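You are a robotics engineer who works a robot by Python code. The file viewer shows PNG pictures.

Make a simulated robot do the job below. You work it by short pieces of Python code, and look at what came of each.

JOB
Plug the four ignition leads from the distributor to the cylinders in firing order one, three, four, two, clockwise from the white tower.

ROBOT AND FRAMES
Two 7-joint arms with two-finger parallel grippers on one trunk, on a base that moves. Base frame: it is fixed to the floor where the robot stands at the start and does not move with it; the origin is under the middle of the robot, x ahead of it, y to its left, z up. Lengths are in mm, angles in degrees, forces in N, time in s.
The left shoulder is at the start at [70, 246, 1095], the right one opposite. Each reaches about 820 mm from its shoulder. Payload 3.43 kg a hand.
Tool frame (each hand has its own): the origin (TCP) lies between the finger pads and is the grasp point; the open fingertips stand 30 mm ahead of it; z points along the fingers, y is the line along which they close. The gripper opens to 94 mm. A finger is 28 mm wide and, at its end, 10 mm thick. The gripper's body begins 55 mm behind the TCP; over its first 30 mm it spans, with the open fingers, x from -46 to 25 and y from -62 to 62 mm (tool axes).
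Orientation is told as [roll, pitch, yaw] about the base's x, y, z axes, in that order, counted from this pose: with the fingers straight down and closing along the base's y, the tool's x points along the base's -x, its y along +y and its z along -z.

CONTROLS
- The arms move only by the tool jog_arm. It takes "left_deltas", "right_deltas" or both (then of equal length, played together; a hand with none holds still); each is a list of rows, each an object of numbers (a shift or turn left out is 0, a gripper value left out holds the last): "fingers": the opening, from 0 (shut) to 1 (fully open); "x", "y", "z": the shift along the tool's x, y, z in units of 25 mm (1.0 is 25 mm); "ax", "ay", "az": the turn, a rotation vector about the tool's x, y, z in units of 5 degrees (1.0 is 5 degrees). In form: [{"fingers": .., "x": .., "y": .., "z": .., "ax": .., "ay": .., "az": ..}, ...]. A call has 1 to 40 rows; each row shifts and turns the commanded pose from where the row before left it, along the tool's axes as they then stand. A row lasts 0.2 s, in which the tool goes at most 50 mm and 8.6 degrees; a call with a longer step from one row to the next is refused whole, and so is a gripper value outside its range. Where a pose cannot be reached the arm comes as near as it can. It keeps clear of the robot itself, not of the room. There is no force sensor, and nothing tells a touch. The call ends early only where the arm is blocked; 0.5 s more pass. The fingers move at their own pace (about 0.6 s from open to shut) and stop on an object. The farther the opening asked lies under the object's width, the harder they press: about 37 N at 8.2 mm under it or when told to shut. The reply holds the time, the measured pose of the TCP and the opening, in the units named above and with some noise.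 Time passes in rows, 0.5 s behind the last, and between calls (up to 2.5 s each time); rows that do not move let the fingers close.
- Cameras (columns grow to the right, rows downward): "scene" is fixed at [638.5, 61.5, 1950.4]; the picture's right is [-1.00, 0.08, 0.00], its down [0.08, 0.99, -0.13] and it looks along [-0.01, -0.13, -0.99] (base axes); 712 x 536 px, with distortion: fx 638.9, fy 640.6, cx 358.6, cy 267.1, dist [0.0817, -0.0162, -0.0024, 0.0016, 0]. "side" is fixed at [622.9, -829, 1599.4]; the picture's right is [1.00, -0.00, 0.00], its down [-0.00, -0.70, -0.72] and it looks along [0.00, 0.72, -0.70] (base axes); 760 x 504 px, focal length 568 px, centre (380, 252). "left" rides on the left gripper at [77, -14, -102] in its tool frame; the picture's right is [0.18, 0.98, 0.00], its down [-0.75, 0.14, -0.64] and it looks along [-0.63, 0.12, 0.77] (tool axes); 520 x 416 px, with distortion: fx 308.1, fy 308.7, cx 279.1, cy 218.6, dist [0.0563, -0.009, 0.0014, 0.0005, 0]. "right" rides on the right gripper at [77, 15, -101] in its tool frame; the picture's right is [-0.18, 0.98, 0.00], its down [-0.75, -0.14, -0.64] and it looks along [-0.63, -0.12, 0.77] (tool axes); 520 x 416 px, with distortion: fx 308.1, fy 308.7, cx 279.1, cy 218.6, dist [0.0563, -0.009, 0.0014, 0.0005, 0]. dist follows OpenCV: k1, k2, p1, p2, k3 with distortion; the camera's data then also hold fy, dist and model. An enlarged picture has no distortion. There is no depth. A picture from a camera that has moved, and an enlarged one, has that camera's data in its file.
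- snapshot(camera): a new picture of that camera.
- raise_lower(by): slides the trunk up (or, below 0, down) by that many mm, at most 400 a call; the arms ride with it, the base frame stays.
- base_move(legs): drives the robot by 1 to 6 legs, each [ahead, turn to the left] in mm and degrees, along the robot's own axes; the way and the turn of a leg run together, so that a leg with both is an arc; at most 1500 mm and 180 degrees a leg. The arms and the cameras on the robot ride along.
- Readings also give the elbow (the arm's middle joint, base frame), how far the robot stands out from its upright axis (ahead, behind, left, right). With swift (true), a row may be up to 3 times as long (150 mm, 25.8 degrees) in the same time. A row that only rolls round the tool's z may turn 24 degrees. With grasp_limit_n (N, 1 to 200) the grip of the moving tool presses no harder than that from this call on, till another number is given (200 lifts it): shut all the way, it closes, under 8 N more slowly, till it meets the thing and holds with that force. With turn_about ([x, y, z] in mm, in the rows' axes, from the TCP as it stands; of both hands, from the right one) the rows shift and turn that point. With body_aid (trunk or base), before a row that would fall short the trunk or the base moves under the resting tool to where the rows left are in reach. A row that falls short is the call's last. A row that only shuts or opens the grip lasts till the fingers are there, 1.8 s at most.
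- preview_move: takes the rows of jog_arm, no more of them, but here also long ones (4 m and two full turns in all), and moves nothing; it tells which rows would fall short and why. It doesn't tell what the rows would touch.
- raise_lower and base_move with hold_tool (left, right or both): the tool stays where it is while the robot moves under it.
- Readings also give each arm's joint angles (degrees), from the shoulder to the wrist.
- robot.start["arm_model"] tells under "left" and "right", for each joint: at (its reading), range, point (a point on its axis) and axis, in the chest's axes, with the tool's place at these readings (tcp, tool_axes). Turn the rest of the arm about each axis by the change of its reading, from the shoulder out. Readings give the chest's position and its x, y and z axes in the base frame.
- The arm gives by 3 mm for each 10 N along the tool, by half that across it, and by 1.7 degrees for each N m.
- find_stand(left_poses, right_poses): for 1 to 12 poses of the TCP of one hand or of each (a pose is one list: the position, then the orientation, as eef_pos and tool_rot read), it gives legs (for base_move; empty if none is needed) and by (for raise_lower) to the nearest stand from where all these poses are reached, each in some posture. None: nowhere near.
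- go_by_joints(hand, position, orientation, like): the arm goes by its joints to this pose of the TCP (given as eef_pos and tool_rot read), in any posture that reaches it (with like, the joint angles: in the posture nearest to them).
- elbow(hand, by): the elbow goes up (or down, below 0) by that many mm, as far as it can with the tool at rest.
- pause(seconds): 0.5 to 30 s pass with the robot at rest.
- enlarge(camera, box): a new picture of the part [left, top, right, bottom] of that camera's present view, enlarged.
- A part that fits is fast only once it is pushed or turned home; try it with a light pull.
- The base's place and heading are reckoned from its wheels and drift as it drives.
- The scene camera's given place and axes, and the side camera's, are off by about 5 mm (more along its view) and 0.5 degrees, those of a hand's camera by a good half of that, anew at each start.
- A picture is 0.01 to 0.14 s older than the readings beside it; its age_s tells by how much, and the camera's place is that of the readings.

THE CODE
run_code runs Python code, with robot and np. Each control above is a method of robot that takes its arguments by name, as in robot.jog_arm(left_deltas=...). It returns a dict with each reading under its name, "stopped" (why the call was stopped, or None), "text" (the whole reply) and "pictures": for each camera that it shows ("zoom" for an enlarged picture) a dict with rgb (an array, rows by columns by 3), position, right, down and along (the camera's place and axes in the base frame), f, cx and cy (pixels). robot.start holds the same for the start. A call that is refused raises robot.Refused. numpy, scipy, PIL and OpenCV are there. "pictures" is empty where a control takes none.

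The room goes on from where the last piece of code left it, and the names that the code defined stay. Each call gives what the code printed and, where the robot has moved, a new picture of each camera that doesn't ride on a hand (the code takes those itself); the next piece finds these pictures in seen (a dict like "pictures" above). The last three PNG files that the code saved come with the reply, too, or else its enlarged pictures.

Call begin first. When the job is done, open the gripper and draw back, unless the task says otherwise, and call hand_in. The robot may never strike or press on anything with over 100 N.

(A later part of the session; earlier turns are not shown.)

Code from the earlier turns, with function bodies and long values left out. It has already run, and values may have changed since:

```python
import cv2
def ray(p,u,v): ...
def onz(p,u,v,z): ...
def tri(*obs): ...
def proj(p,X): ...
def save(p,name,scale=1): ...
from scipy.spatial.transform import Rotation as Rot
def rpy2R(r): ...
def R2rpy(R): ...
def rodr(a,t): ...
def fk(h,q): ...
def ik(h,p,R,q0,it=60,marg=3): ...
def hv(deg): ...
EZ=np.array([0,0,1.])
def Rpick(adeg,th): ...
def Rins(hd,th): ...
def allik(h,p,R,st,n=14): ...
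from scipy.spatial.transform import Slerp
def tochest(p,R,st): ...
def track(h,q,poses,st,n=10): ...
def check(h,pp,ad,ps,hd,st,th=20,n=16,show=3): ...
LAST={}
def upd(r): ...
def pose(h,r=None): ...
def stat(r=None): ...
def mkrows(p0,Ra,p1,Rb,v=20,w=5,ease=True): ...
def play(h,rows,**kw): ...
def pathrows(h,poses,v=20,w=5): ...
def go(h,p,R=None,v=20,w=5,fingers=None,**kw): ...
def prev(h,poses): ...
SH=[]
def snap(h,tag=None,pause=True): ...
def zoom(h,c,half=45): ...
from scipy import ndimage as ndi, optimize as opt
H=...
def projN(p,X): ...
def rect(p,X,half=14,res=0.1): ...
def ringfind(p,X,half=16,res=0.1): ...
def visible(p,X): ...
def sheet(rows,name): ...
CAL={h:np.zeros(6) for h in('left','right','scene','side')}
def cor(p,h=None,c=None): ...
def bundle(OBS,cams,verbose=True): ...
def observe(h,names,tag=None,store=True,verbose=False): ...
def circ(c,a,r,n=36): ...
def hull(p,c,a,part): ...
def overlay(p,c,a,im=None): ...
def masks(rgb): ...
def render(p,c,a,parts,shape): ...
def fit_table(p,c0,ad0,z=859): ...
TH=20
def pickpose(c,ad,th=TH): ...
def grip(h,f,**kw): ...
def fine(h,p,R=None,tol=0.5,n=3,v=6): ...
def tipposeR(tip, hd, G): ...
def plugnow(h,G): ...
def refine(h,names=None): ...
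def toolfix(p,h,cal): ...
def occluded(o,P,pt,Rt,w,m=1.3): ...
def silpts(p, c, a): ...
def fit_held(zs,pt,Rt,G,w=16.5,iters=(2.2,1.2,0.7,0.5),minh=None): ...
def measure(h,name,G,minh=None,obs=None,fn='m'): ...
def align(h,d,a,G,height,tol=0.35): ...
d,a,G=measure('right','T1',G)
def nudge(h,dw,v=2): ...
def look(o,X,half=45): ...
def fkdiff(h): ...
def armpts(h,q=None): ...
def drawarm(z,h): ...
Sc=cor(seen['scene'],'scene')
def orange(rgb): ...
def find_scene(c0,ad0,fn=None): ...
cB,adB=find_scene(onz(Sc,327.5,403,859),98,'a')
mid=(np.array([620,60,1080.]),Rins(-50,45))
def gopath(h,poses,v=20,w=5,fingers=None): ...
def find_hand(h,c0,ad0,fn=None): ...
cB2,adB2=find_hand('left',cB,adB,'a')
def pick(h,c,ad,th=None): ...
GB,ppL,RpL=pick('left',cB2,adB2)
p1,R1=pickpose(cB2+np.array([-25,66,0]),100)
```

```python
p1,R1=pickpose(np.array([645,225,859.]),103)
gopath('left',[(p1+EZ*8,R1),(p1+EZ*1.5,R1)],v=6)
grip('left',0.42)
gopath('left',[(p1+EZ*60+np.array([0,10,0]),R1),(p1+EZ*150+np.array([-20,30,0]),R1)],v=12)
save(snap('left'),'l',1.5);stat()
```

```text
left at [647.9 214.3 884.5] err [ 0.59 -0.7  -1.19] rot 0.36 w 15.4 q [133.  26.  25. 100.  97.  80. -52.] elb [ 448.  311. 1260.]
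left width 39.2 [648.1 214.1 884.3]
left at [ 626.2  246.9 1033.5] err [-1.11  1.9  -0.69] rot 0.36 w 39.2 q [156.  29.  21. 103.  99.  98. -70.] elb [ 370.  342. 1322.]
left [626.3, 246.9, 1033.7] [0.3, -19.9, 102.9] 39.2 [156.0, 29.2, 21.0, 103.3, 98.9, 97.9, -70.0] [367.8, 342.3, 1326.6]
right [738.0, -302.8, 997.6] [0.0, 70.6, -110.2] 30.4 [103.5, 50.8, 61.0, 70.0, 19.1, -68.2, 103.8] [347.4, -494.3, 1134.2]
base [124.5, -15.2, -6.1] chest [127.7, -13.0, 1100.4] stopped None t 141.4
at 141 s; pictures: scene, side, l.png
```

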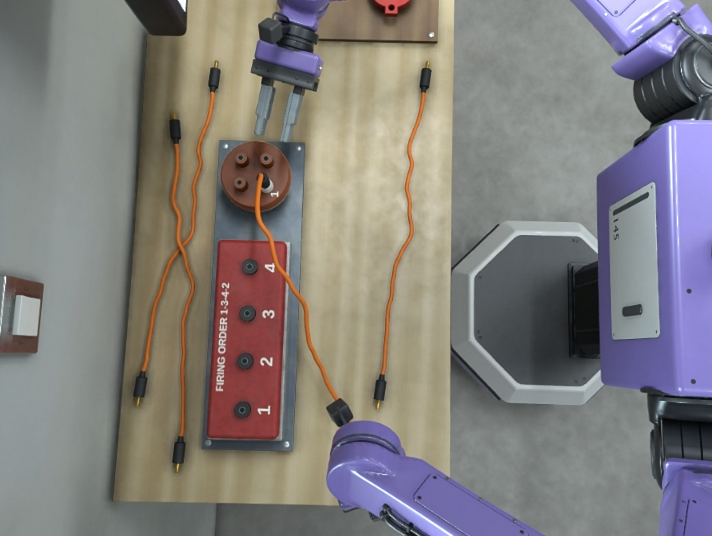

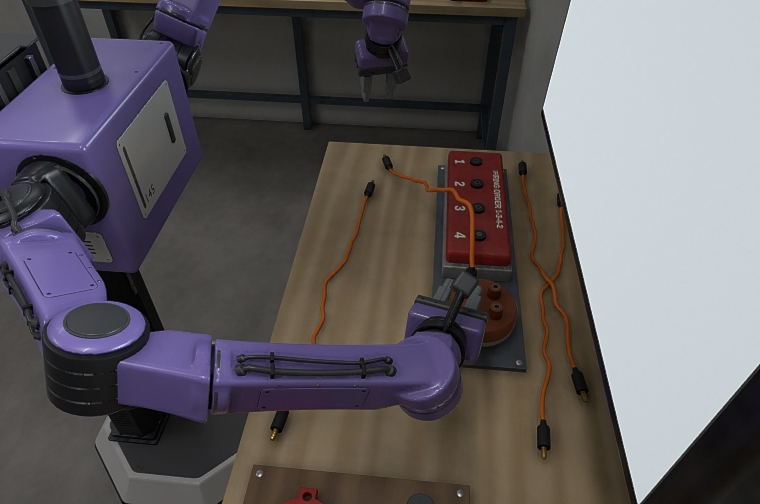

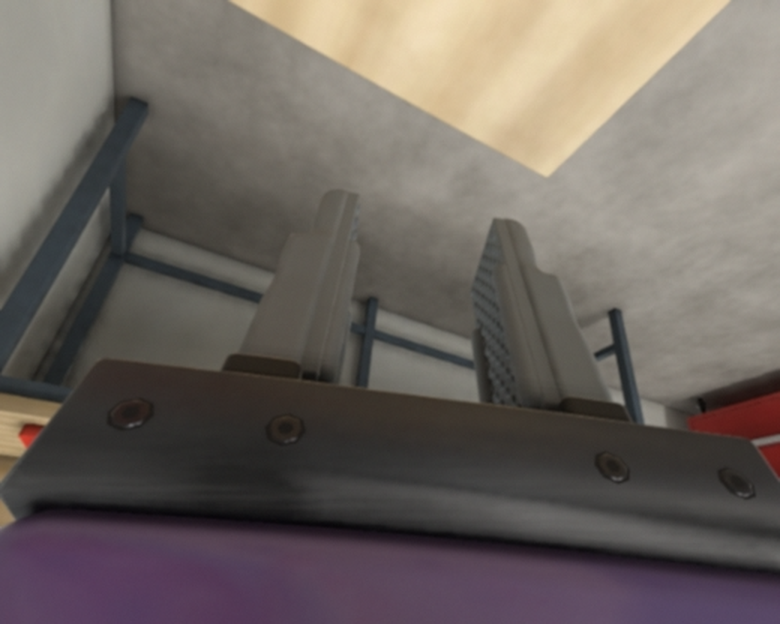

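```python
go('right',np.array([630,-330,1005.]),Rins(65,20),fingers=1)
r=upd(robot.base_move(legs=[[190,0]]));upd(robot.pause(seconds=2));stat()
vs,out=observe('right',H,store=False,verbose=True);save(SH[-1],'r',1.5)
```

```text
right at [ 631.6 -329.6 1004.4] err [ 1.6  0.4 -0.6] rot err 0.54 w 93.4 q [116.  77.  56. 100.   2. -58. 109.]
left [815.9, 228.6, 1034.3] [-0.1, -19.7, 103.2] 39.2 [156.0, 29.3, 21.0, 103.5, 98.7, 97.5, -69.6] [553.5, 325.9, 1325.5]
right [823.8, -346.2, 1004.4] [-0.7, 70.4, -115.2] 93.4 [115.4, 76.6, 55.8, 99.9, 2.4, -57.6, 109.0] [424.9, -569.0, 1128.9]
base [323.0, -32.0, -5.6] chest [318.5, -32.6, 1102.2] stopped None t 147.6
  T1 [ 761.64 -214.97  938.84] d [-6.9  4.9] r 3.4 sc 3.0
  T2 [ 769.84 -256.85  938.88] d [5.6 3.9] r 4.3 sc 1.4
  T3 [ 809.57 -223.71  938.83] d [0.3 0.5] r 4.1 sc 11.6
  T4 [ 805.33 -264.6   938.9 ] d [0.4 0.5] r 4.1 sc 10.7
  c4 [802.76 -87.04 926.41] d [-0.3  0.9] r 4.0 sc 11.8
  c3 [810.51 -12.48 926.41] d [-0.3  0.7] r 4.0 sc 9.0
  c2 [818.09  62.46 926.23] d [-0.6  0.7] r 4.0 sc 8.9
at 148 s; pictures: scene, side, r.png
```

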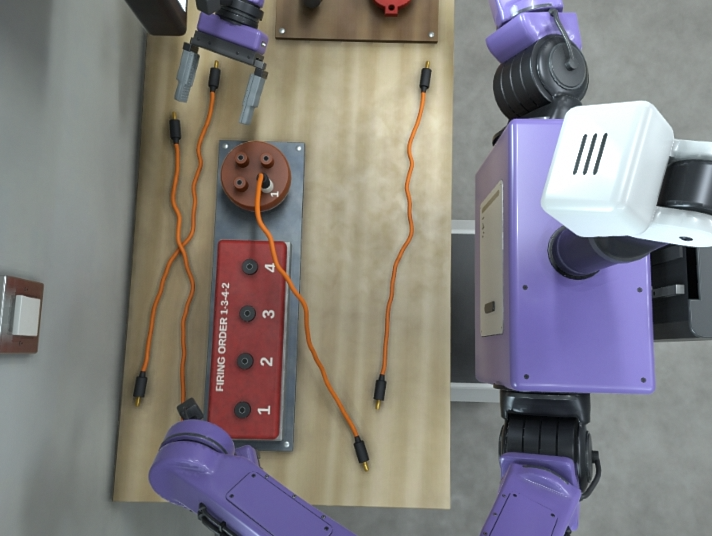

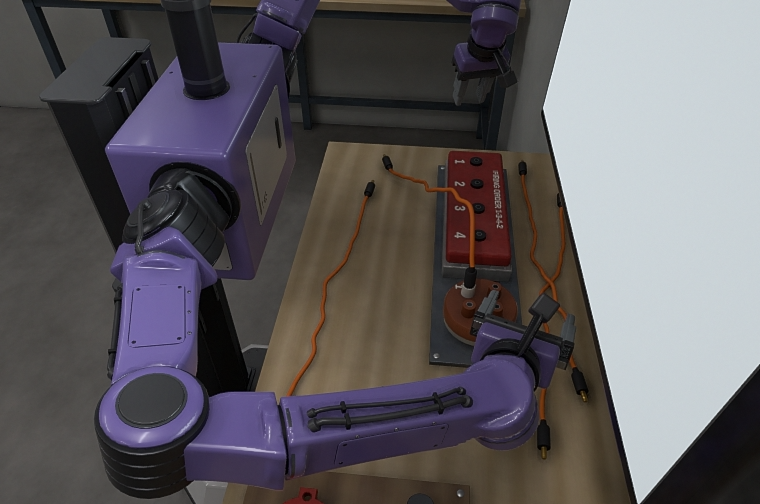

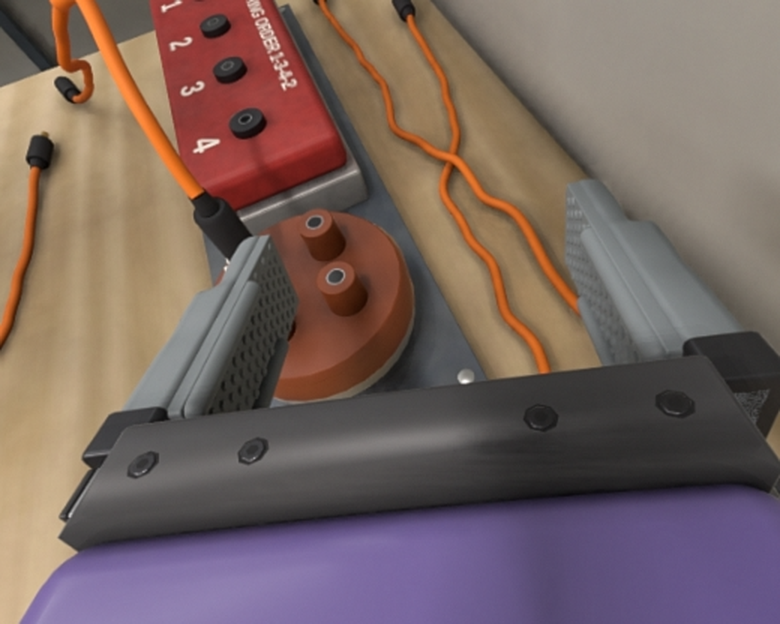

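```python
def walld(X): return (np.array([1088.3,478.3])-np.asarray(X)[...,:2])@hv(-6.1)[:2]
def clear(h,poses):
    p,R=pose(h);mw=1e9;mp=1e9;mt=1e9
    sg=1 if h=='right' else -1
    pts=[((0,0,-190),56),((79,14*sg,-103),26),((95,16*sg,-120),22)]+[((x,y,z),0) for x in(-26,26) for y in(-47,47) for z in(-55,-105)]+[((-47,y,z),0) for y in(-18,18) for z in(-55,-105)]
    for p1,R1 in poses:
        R1=R if R1 is None else R1;sl=Slerp([0,1],Rot.from_matrix([R,R1]))
        for s in np.linspace(0,1,12):
            pp_=p*(1-s)+np.array(p1)*s;Rr=sl(s).as_matrix()
            for l,r in pts:
                X=pp_+Rr@np.array(l,float);mw=min(mw,walld(X)-r);mt=min(mt,X[2]-r)
                if X[1]-r<-285 and X[0]+r>760: mp=min(mp,1270-X[2]-r)
        p,R=np.array(p1,float),R1
    print('clear wall %.0f panel %.0f lowest %.0f'%(mw,mp,mt))
cD,adD=find_scene([930,-350],-90,'a')
ppD,RpD=pickpose(cD,adD)
path=[(np.array([900,-350,965.]),Rpick(-100,-10)),(ppD+EZ*35,RpD)]
T3pose=tipposeR(H['T3']+EZ*15,80,G)
clear('right',path+[(ppD,RpD),(ppD+EZ*70,RpD),T3pose]);prev('right',path+[(ppD,RpD),(ppD+EZ*70,RpD),T3pose]);
```

```text
plug [ 929.64 -348.93  859.  ] -90.2 e 0.07
clear wall 22 panel 59 lowest 927
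every row is in reach
at 148 s; pictures: scene, side, a.png
```

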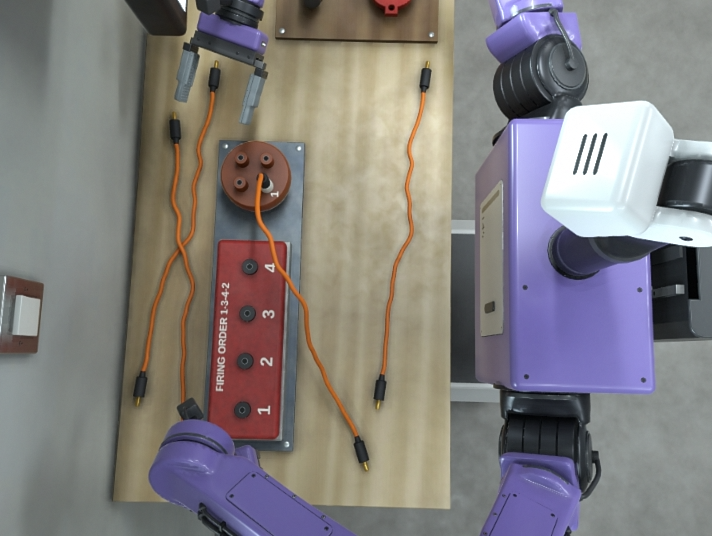

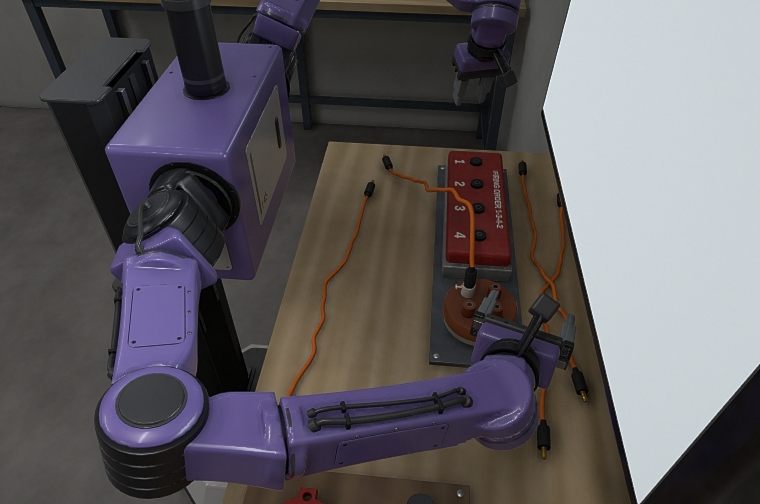

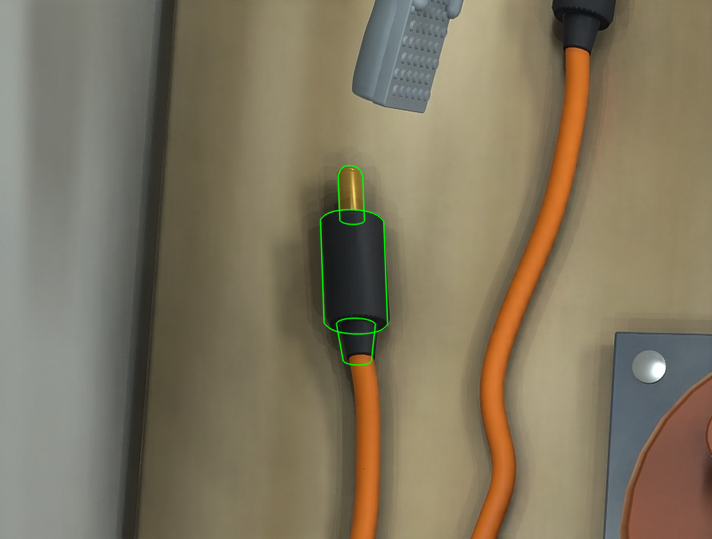

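```python
z1=cor(zoom('scene',(130,330),60));z2=cor(zoom('scene',(215,505),60));z3=cor(zoom('scene',(150,130),60))
for z,row in((z1,270),(z3,270)):
    g=z['rgb'][row-5:row+5].astype(float).mean(0)
    print([ (u,round(float(walld(onz(z,u,row,850))),1),g[u].round().tolist()) for u in range(280,370,6)])
g=z2['rgb'][470:480].astype(float).mean(0)
print([(u,round(float(walld(onz(z2,u,475,0))),1),g[u].round().tolist()) for u in range(335,390,4)])
save(np.hstack([z1['rgb'][:530],z2['rgb'][:530]]),'a')
```

```text
[(280, -6.5, [129.0, 131.0, 125.0]), (286, -4.8, [123.0, 124.0, 119.0]), (292, -3.1, [120.0, 122.0, 117.0]), (298, -1.4, [115.0, 117.0, 112.0]), (304, 0.3, [109.0, 110.0, 105.0]), (310, 2.0, [106.0, 108.0, 102.0]), (316, 3.7, [85.0, 87.0, 82.0]), (322, 5.4, [54.0, 54.0, 49.0]), (328, 7.1, [55.0, 54.0, 48.0]), (334, 8.8, [67.0, 65.0, 56.0]), (340, 10.5, [118.0, 112.0, 91.0]), (346, 12.2, [124.0, 116.0, 94.0]), (352, 13.9, [126.0, 118.0, 96.0]), (358, 15.6, [126.0, 118.0, 95.0]), (364, 17.3, [128.0, 118.0, 96.0])]
[(280, 1.9, [85.0, 87.0, 81.0]), (286, 3.7, [60.0, 62.0, 58.0]), (292, 5.5, [44.0, 44.0, 38.0]), (298, 7.2, [46.0, 45.0, 37.0]), (304, 9.0, [75.0, 70.0, 54.0]), (310, 10.8, [90.0, 83.0, 63.0]), (316, 12.6, [91.0, 84.0, 63.0]), (322, 14.3, [92.0, 85.0, 63.0]), (328, 16.1, [92.0, 85.0, 64.0]), (334, 17.9, [93.0, 86.0, 64.0]), (340, 19.6, [96.0, 88.0, 65.0]), (346, 21.4, [98.0, 90.0, 67.0]), (352, 23.2, [100.0, 93.0, 69.0]), (358, 25.0, [106.0, 98.0, 75.0]), (364, 26.7, [108.0, 100.0, 77.0])]
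[(335, -6.8, [49.0, 53.0, 55.0]), (339, -4.9, [42.0, 46.0, 48.0]), (343, -2.9, [34.0, 37.0, 40.0]), (347, -1.0, [26.0, 28.0, 32.0]), (351, 1.0, [18.0, 20.0, 25.0]), (355, 2.9, [13.0, 13.0, 19.0]), (359, 4.9, [11.0, 10.0, 19.0]), (363, 6.8, [23.0, 23.0, 36.0]), (367, 8.8, [38.0, 38.0, 55.0]), (371, 10.7, [57.0, 60.0, 77.0]), (375, 12.7, [80.0, 87.0, 99.0]), (379, 14.6, [94.0, 104.0, 110.0]), (383, 16.6, [85.0, 95.0, 98.0]), (387, 18.5, [74.0, 84.0, 87.0])]
at 148 s; pictures: a.png
```

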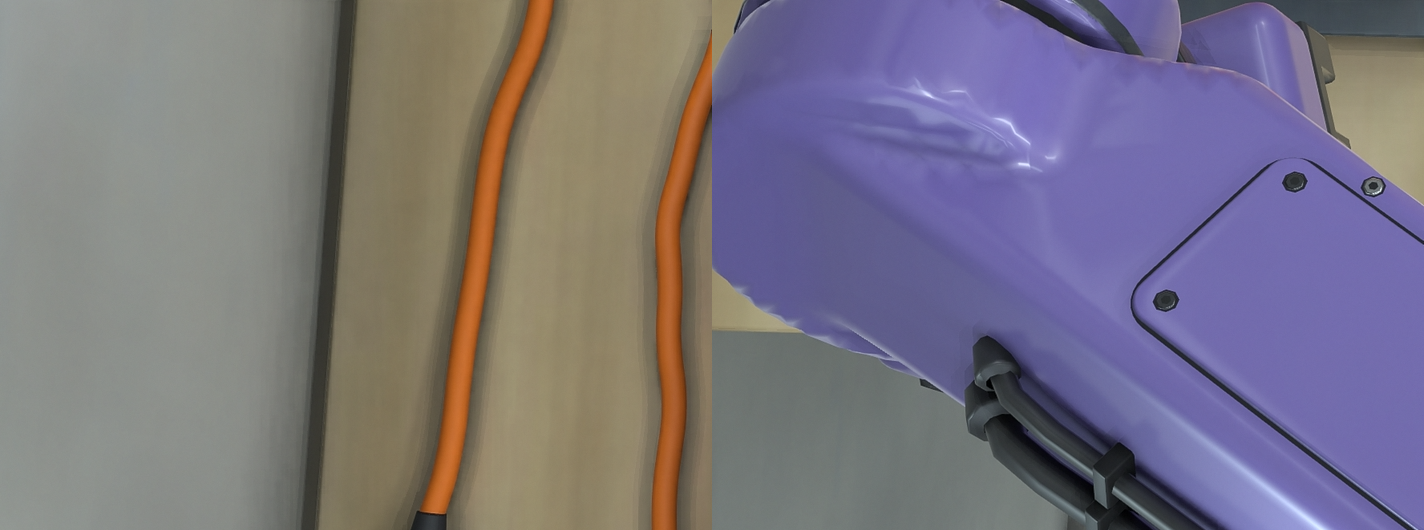

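```python
gopath('right',path,v=12,w=4,fingers=0.42)
cD2,adD2=find_hand('right',cD,adD,'a');save(SH[-1],'r',1.5)
```

```text
right at [ 929.4 -339.5  919.3] err [-0.29 -0.83  0.11] rot 0.33 w 39.4 q [117.  12.  34.  61. -32. -89. 141.] elb [ 625. -357. 1209.]
plug(hand) [ 927.9  -349.34  859.  ] -90.7 e 0.08
at 154 s; pictures: scene, side, a.png, r.png
```

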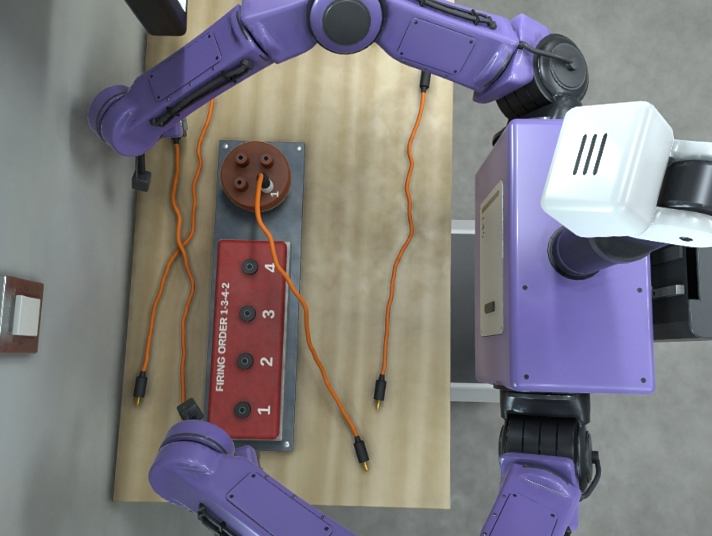

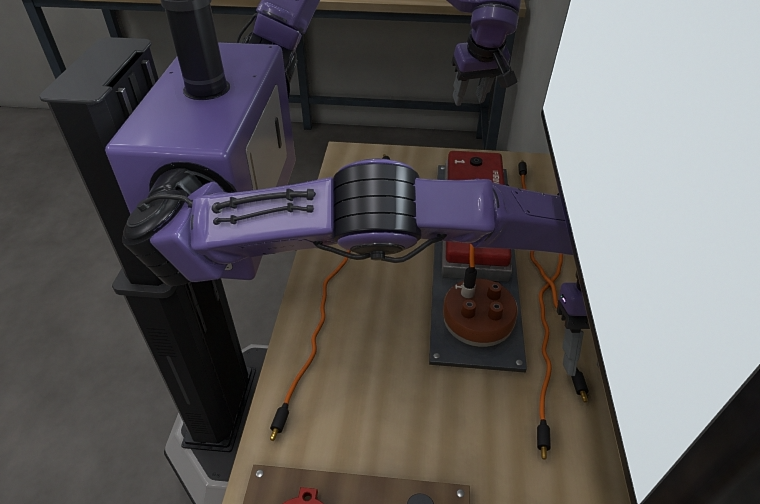

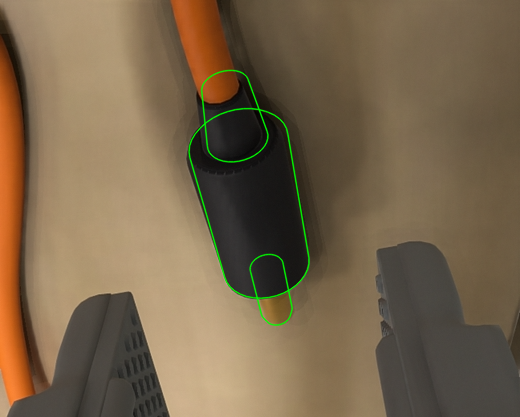

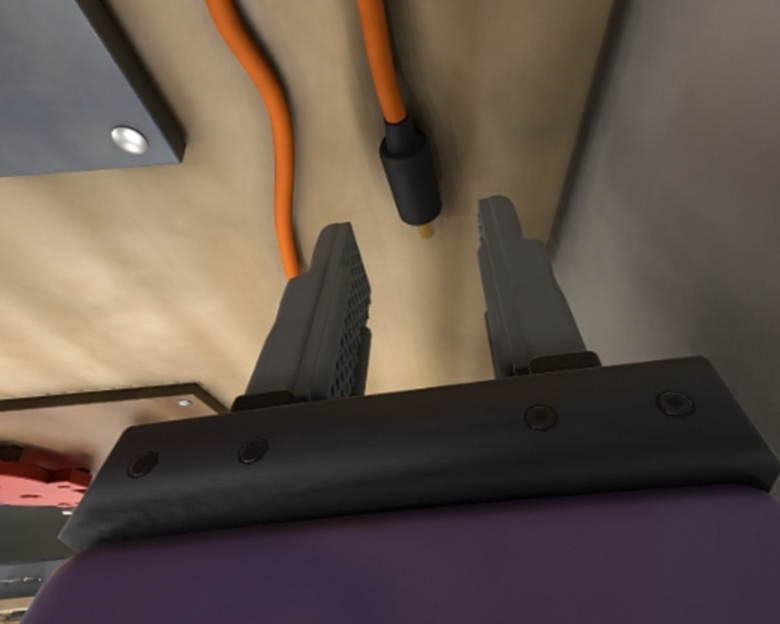

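```python
def pick(h,c,ad,th=None,back=1.0):
    pp,Rp=pickpose(c-hv(ad)*back,ad,th or TH)
    go(h,pp+EZ*20,Rp,v=8);go(h,pp+EZ*3,Rp,v=6);fine(h,pp,Rp,tol=0.8,n=2)
    grip(h,0);snap(h);pg,Rg=pose(h)
    G={'c':Rg.T@(c-pg),'a':Rg.T@hv(ad)};G['c'][1]=0;G['c'][2]-=1;G['a'][1]=0;G['a']/=np.linalg.norm(G['a']);print(G);return G,pp,Rp
G,pp,Rp=pick('right',cD2,-90.5)
path=[(pp+np.array([-12,5,50]),Rp),tipposeR([865,-290,965],82,G)]
clear('right',path)
gopath('right',path,v=10,w=4);save(snap('right'),'r',1.5)
```

```text
right at [ 928.3 -336.4  904.4] err [0.3  1.68 0.21] rot err 0.32 w 39.4 q [116.  12.  33.  62. -33. -87. 142.]
right at [ 928.1 -339.3  886.7] err [ 0.1  -1.22 -0.49] rot err 0.14 w 39.4 q [115.  12.  32.  62. -34. -85. 141.]
right fine [ 928.5 -338.1  883.6] err [ 0.5  -0.02 -0.59] rot 0.22
right width 15.3 [ 928.  -337.6  883.5]
{'c': array([-2.51,  0.  , 26.05]), 'a': array([-0.94,  0.  ,  0.35])}
clear wall 23 panel 67 lowest 926
right at [ 861.4 -313.8 1009.7] err [-0.32 -0.47  1.31] rot 0.32 w 15.3 q [108.  58.  62.  80.  16. -79. 109.] elb [ 507. -537. 1132.]
at 166 s; pictures: scene, side, r.png
```

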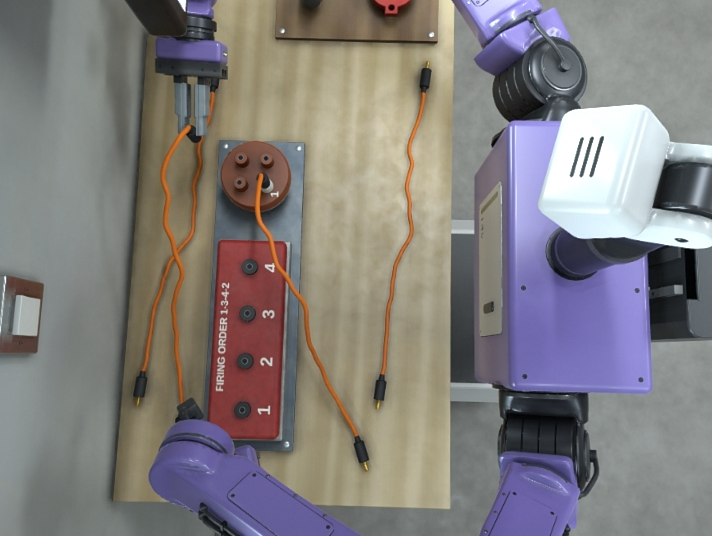

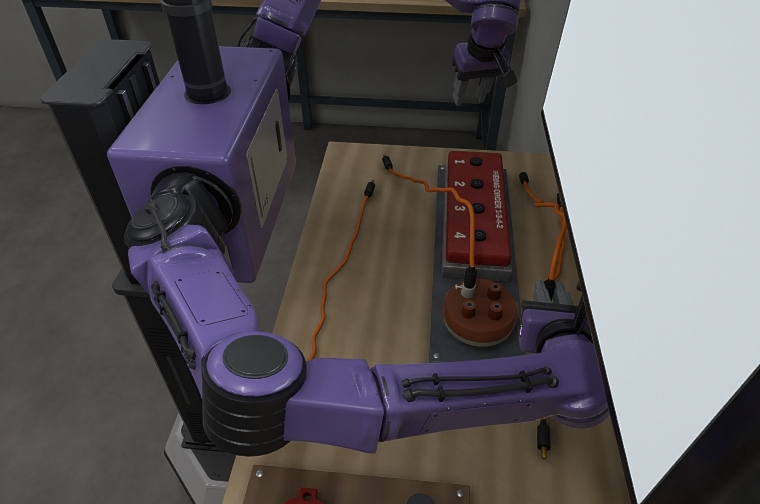

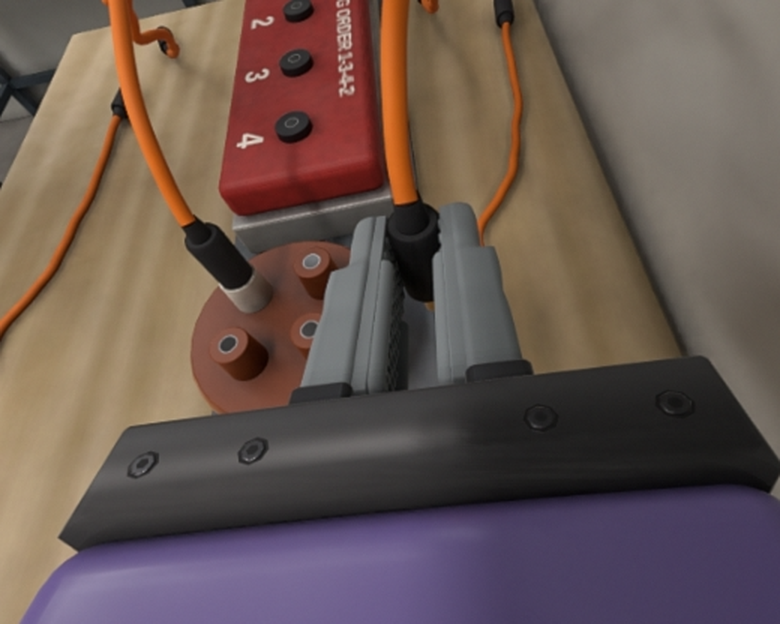

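```python
pt,Rt=tipposeR(H['T3']+EZ*22,84,G)
gopath('right',[(pt,Rt)],v=8)
pt,Rt=tipposeR(H['T3']+EZ*10,84,G);fine('right',pt,Rt,tol=0.8)
pr=snap('right');cc,aa=plugnow('right',G)
zs=cor(zoom('scene',proj(Sc,H['T3']+EZ*22),60));zr=cor(zoom('right',proj(cor(pr),H['T3']+EZ*22),62))
save(overlay(zs,cc,aa),'a',1.3);save(overlay(zr,cc,aa),'b',1.3);save(pr,'r',1.5)
```

```text
right at [ 806.5 -247.3 1003.5] err [-0.31  0.34 -0.72] rot 0.22 w 15.3 q [112.  64.  59. 100.   9. -65. 107.] elb [ 484. -546. 1137.]
right fine [ 807.  -248.5  993. ] err [ 0.19 -0.86  0.78] rot 0.28
at 172 s; pictures: scene, side, a.png, b.png, r.png
```

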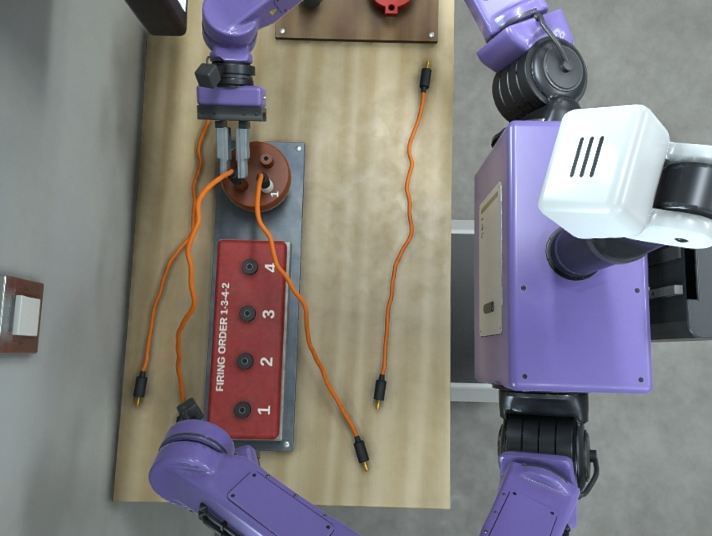

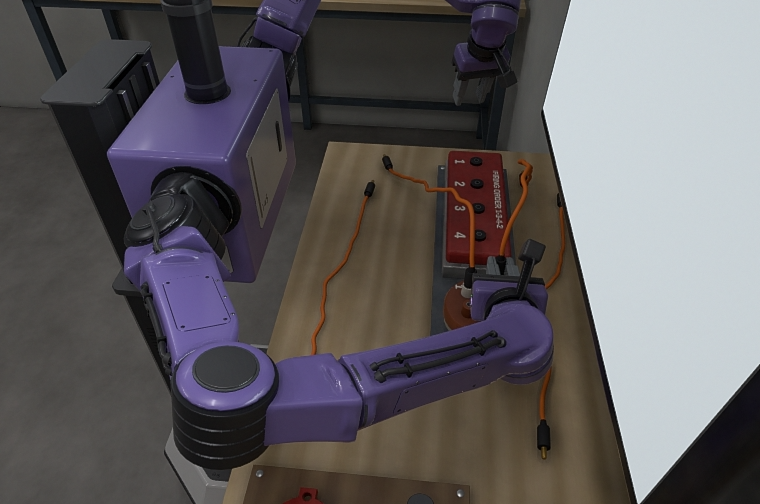

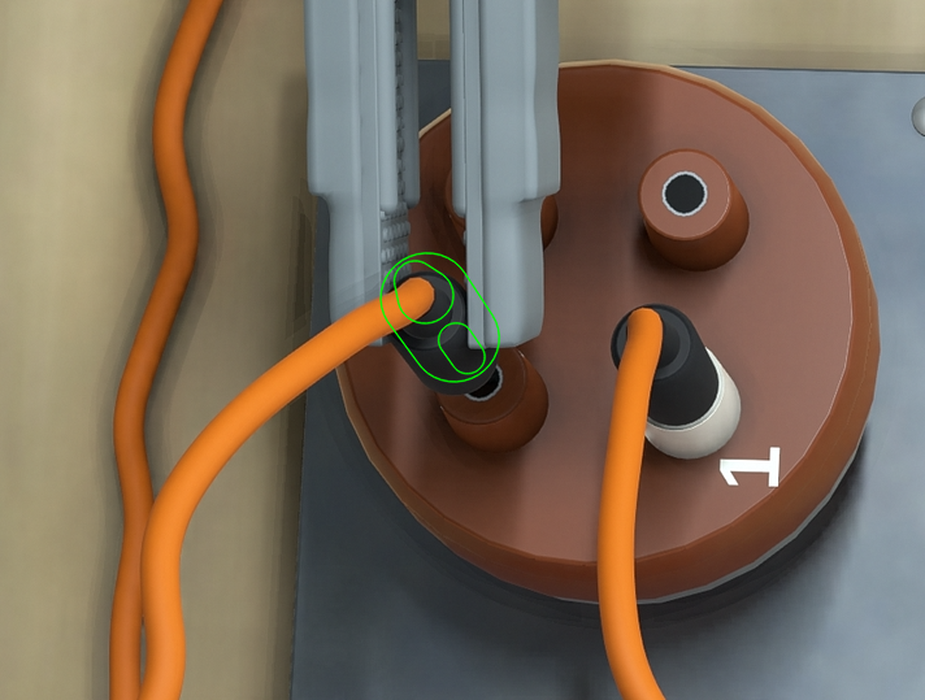

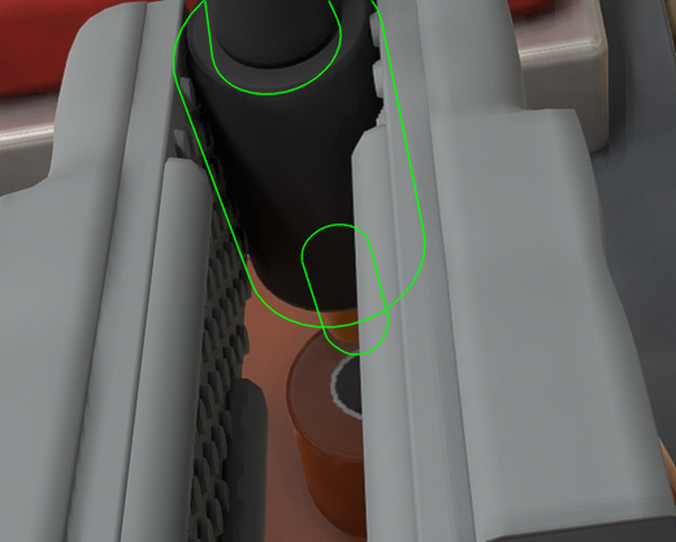

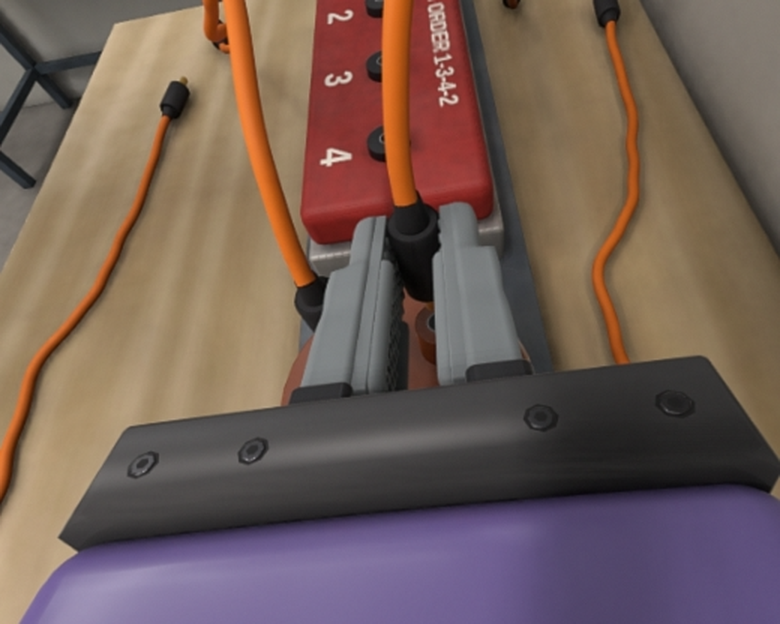

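```python
path=[(np.array([805,170,1020.]),Rins(-75,20)),(np.array([800,-30,975.]),Rins(-80,15))]
clear('left',path);r=prev('left',path)
if 'every row' in r['text']: gopath('left',path,v=12,w=4)
def refine(h,names=None):
    vs,out=observe(h,names or FREE,store=False);p=SH[-1] if h in('left','right') else dict(seen[h],h=h)
    out=[o for o in out if np.linalg.norm(o['Y']-H[o['n']])<4.5]
    def res(x):
        r=[]
        for o in out:
            q=cor(o['p'],h,CAL[h]+x);X=H[o['n']];d=np.linalg.norm(X-q['position'])
            r+=list((proj(q,X)-o['uv'])/q['f']*d/(0.12+d*0.0004))
        return np.r_[r,x/np.array([1.5,1.5,1.5,.25,.25,.25])]
    s=opt.least_squares(res,np.zeros(6),loss='soft_l1')
    print(' refine',h,[o['n'] for o in out],s.x,'res',np.abs(s.fun[:-6]).max() if out else None)
    return p,CAL[h]+s.x
FREE=[n for n in H if n!='T1']
def measure(h,name,G,minh=None,obs=None,fn='m',iters=(3,1.5,0.8,0.5)):
    obs=obs or ['left' if h=='right' else 'right']
    ph,ch=refine(h);pt,Rt=toolfix(ph,h,ch);cc=pt+Rt@G['c'];aa=Rt@G['a'];X=cc+aa*18
    zs=[cor(zoom(h,proj(cor(ph,h,ch),X),62),h,ch)]
    for o in obs:
        po,co=refine(o) if o in('left','right') else (dict(seen[o],h=o),CAL[o])
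        zs.append(cor(zoom(o,proj(cor(po,o,co),X),max(44 if o in('left','right') else 60,min(70,11000/np.linalg.norm(po['position']-X)))),o,co))
    c,a,ims=fit_held(zs,pt,Rt,G,LAST[h+'_grip_width'],minh=minh,iters=iters)
    out=[]
    for z,im in zip(zs,ims):
        cv2.polylines(im,[(projN(z,circ(H[name],EZ,4.1))*16).astype(np.int32)],True,(0,200,255),1,cv2.LINE_AA,4)
        cv2.line(im,tuple(proj(z,H[name]).round().astype(int).tolist()),tuple(proj(z,H[name]+EZ*30).round().astype(int).tolist()),(0,200,255),1,cv2.LINE_AA)
        if z['h'] in('scene','side'):
            u,v=proj(z,X).astype(int);u=min(max(u,130),im.shape[1]-130);v=min(max(v,104),im.shape[0]-104);im=cv2.resize(im[v-104:v+104,u-130:u+130],(520,416),interpolation=cv2.INTER_CUBIC)
        out.append(im)
    hh=min(i.shape[0] for i in out);save(np.hstack([i[:hh] for i in out]),fn,1.2)
    G2=dict(c=Rt.T@(c-pt),a=Rt.T@a);d=c+32*a-H[name]
    print(' tip-hole',d,'tilt',np.degrees(a[:2]),'G',G2)
    return d,a,G2
G['c'][2]+=2
d,a,G1=measure('right','T3',G,obs=['left','scene'])
```

```text
clear wall 164 panel 1000000000 lowest 944
every row is in reach
left at [798.6 -29.2 975.3] err [-1.4  0.8  0.3] rot 0.29 w 39.2 q [ 98.  62.  70. 120. 165.  18. -92.] elb [ 597.  431. 1105.]
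 refine right [] [0. 0. 0. 0. 0. 0.] res None
 refine left ['T3', 'c4'] [ 0.51  0.38  0.51 -0.11 -0.01 -0.07] res 0.1723698513304836
 fit x [ 0.05  0.01 -0.29] [-0.11  0.66] n [12, 73, 42] med 0.05285167176889394
 tip-hole [-0.35  1.65 10.83] tilt [-0.01 -0.76] G {'c': array([-2.24,  0.05, 27.94]), 'a': array([-0.94, -0.  ,  0.34])}
at 182 s; pictures: scene, side, m.png
```

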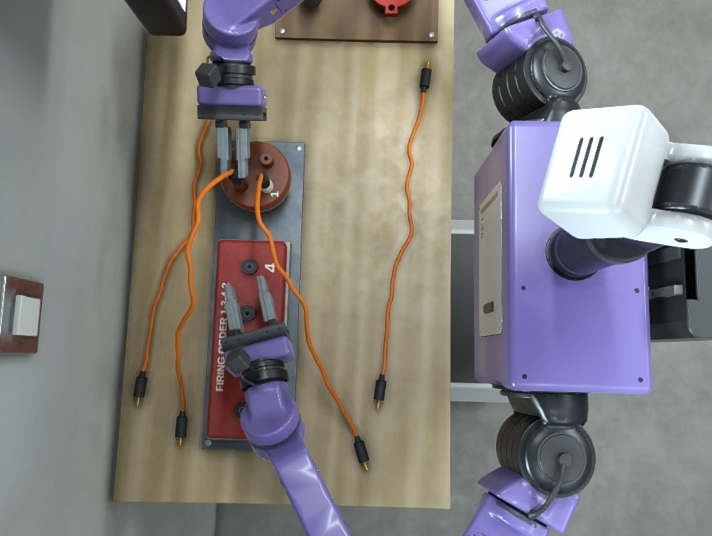

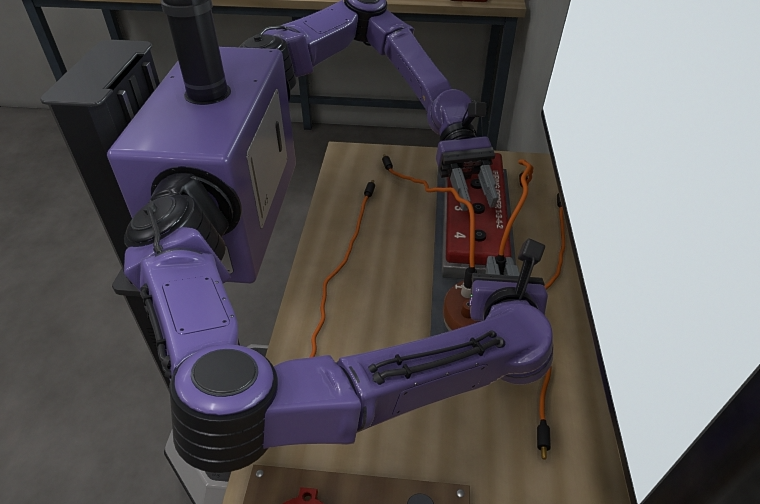

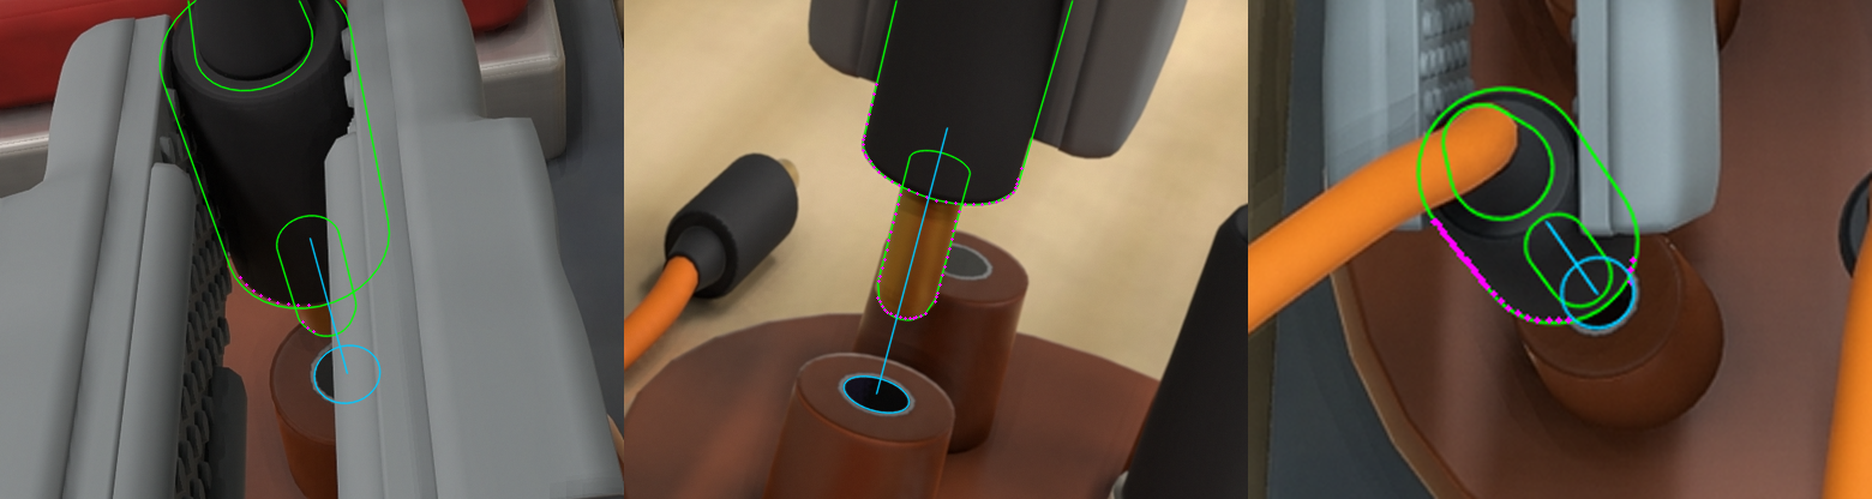

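```python
G=G1
pa,Ra=align('right',d,a,G,3.5,tol=0.6)
d,a,G=measure('right','T3',G,obs=['left','scene'])
```

```text
right fine [ 806.9 -247.4  986.1] err [0.36 2.12 0.26] rot 0.13
 refine right [] [0. 0. 0. 0. 0. 0.] res None
 refine left ['T3', 'c4'] [ 0.5   0.41  0.45 -0.1  -0.01 -0.06] res 0.16661024964186352
 fit x [ 0.35 -0.1   0.35] [-0.14  0.42] n [14, 68, 46] med 0.07029594881417964
 tip-hole [0.59 2.12 3.39] tilt [-0.23 -0.46] G {'c': array([-2.54,  0.4 , 28.15]), 'a': array([-0.94, -0.  ,  0.33])}
at 185 s; pictures: scene, side, m.png
```

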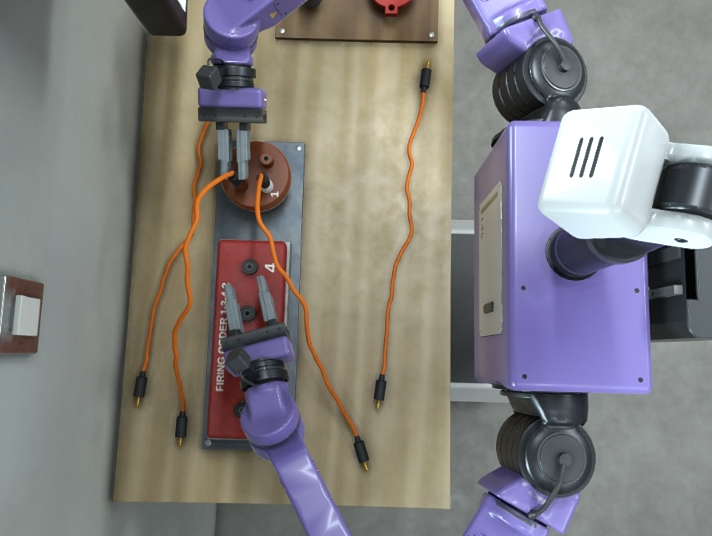

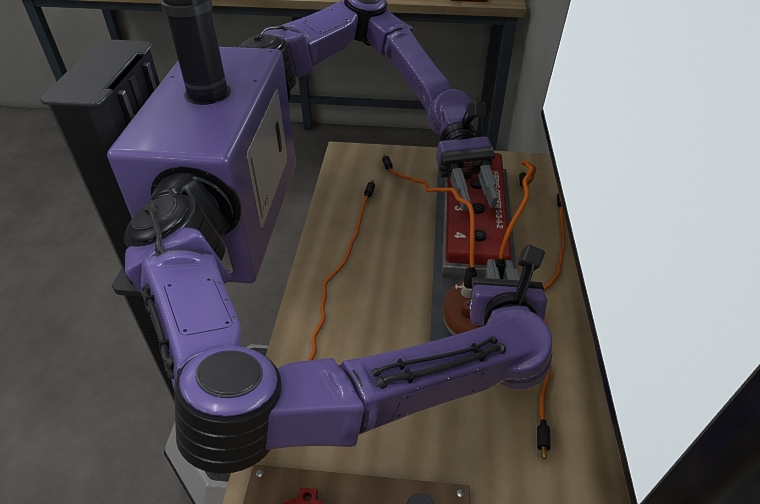

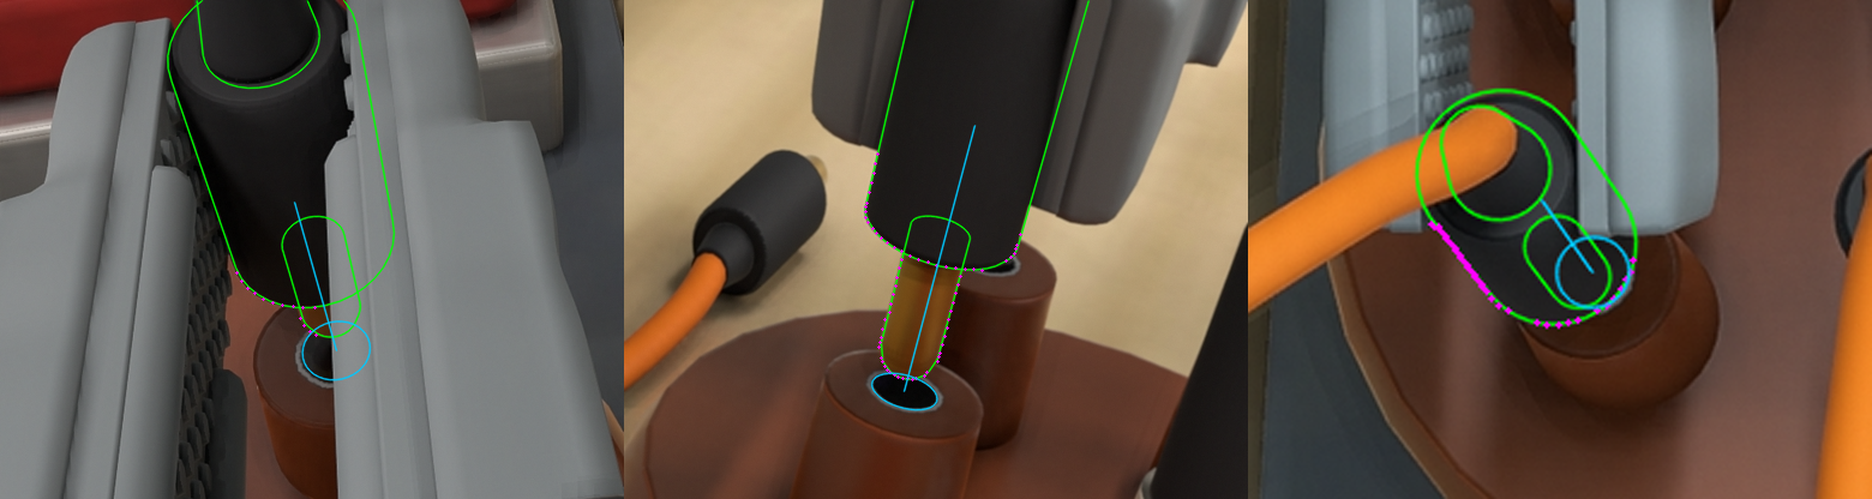

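```python
nudge('right',[-0.4,-1.6,-0.8])
d,a,G=measure('right','T3',G,obs=['left','scene'])
```

```text
right moved [-0.4 -2.4 -0.9] of [-0.4 -1.6 -0.8] rot [0. 0. 0.] w 15.3
 refine right ['c3'] [-0.24  0.02 -0.01 -0.   -0.04 -0.02] res 0.02403201105567076
 refine left ['T3', 'c4'] [ 0.46  0.39  0.45 -0.1   0.   -0.03] res 0.11779803341651324
 fit x [ 0.31 -0.79 -0.82] [ 0.37 -0.68] n [9, 68, 32] med 0.06726022589473994
 tip-hole [0.57 0.77 3.36] tilt [0.19 0.19] G {'c': array([-1.51,  0.72, 28.63]), 'a': array([-0.94,  0.  ,  0.34])}
at 187 s; pictures: scene, side, m.png
```

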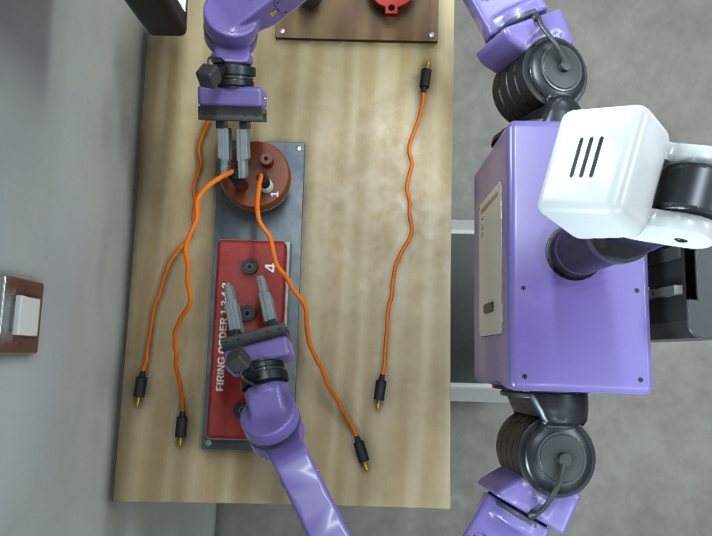

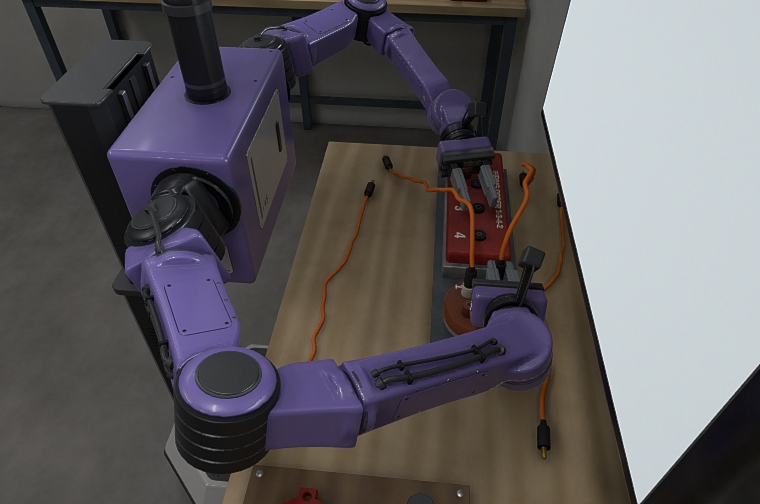

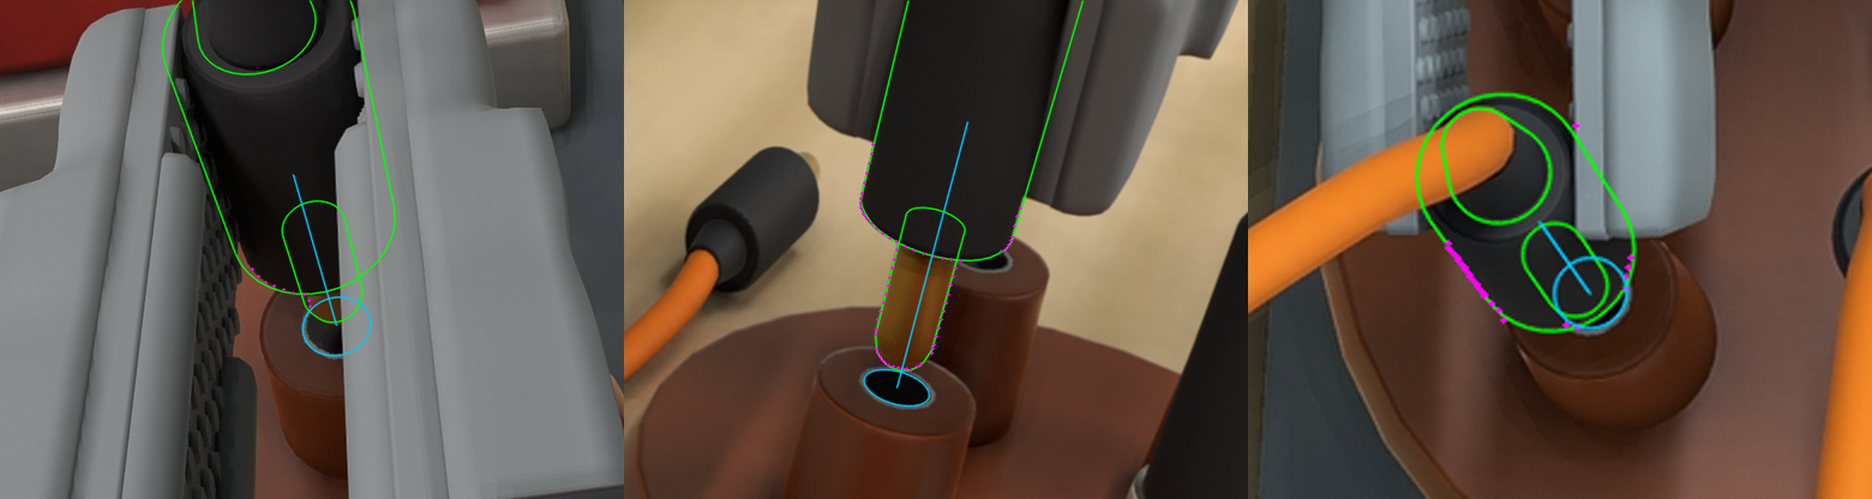

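```python
ims=[]
nudge('right',[-0.3,-0.3,-8]);ims.append(look('left',H['T3']+EZ*12)['rgb']);print(pose('right')[0],LAST['right_tool_rot'])
save(np.hstack(ims),'a')
```

```text
right moved [ 0.4 -2.  -7.6] of [-0.3 -0.3 -8. ] rot [0. 0. 0.] w 15.3
[ 807.1 -251.8  977.3] [0.1, 70.4, -95.9]
at 189 s; pictures: scene, side, a.png
```

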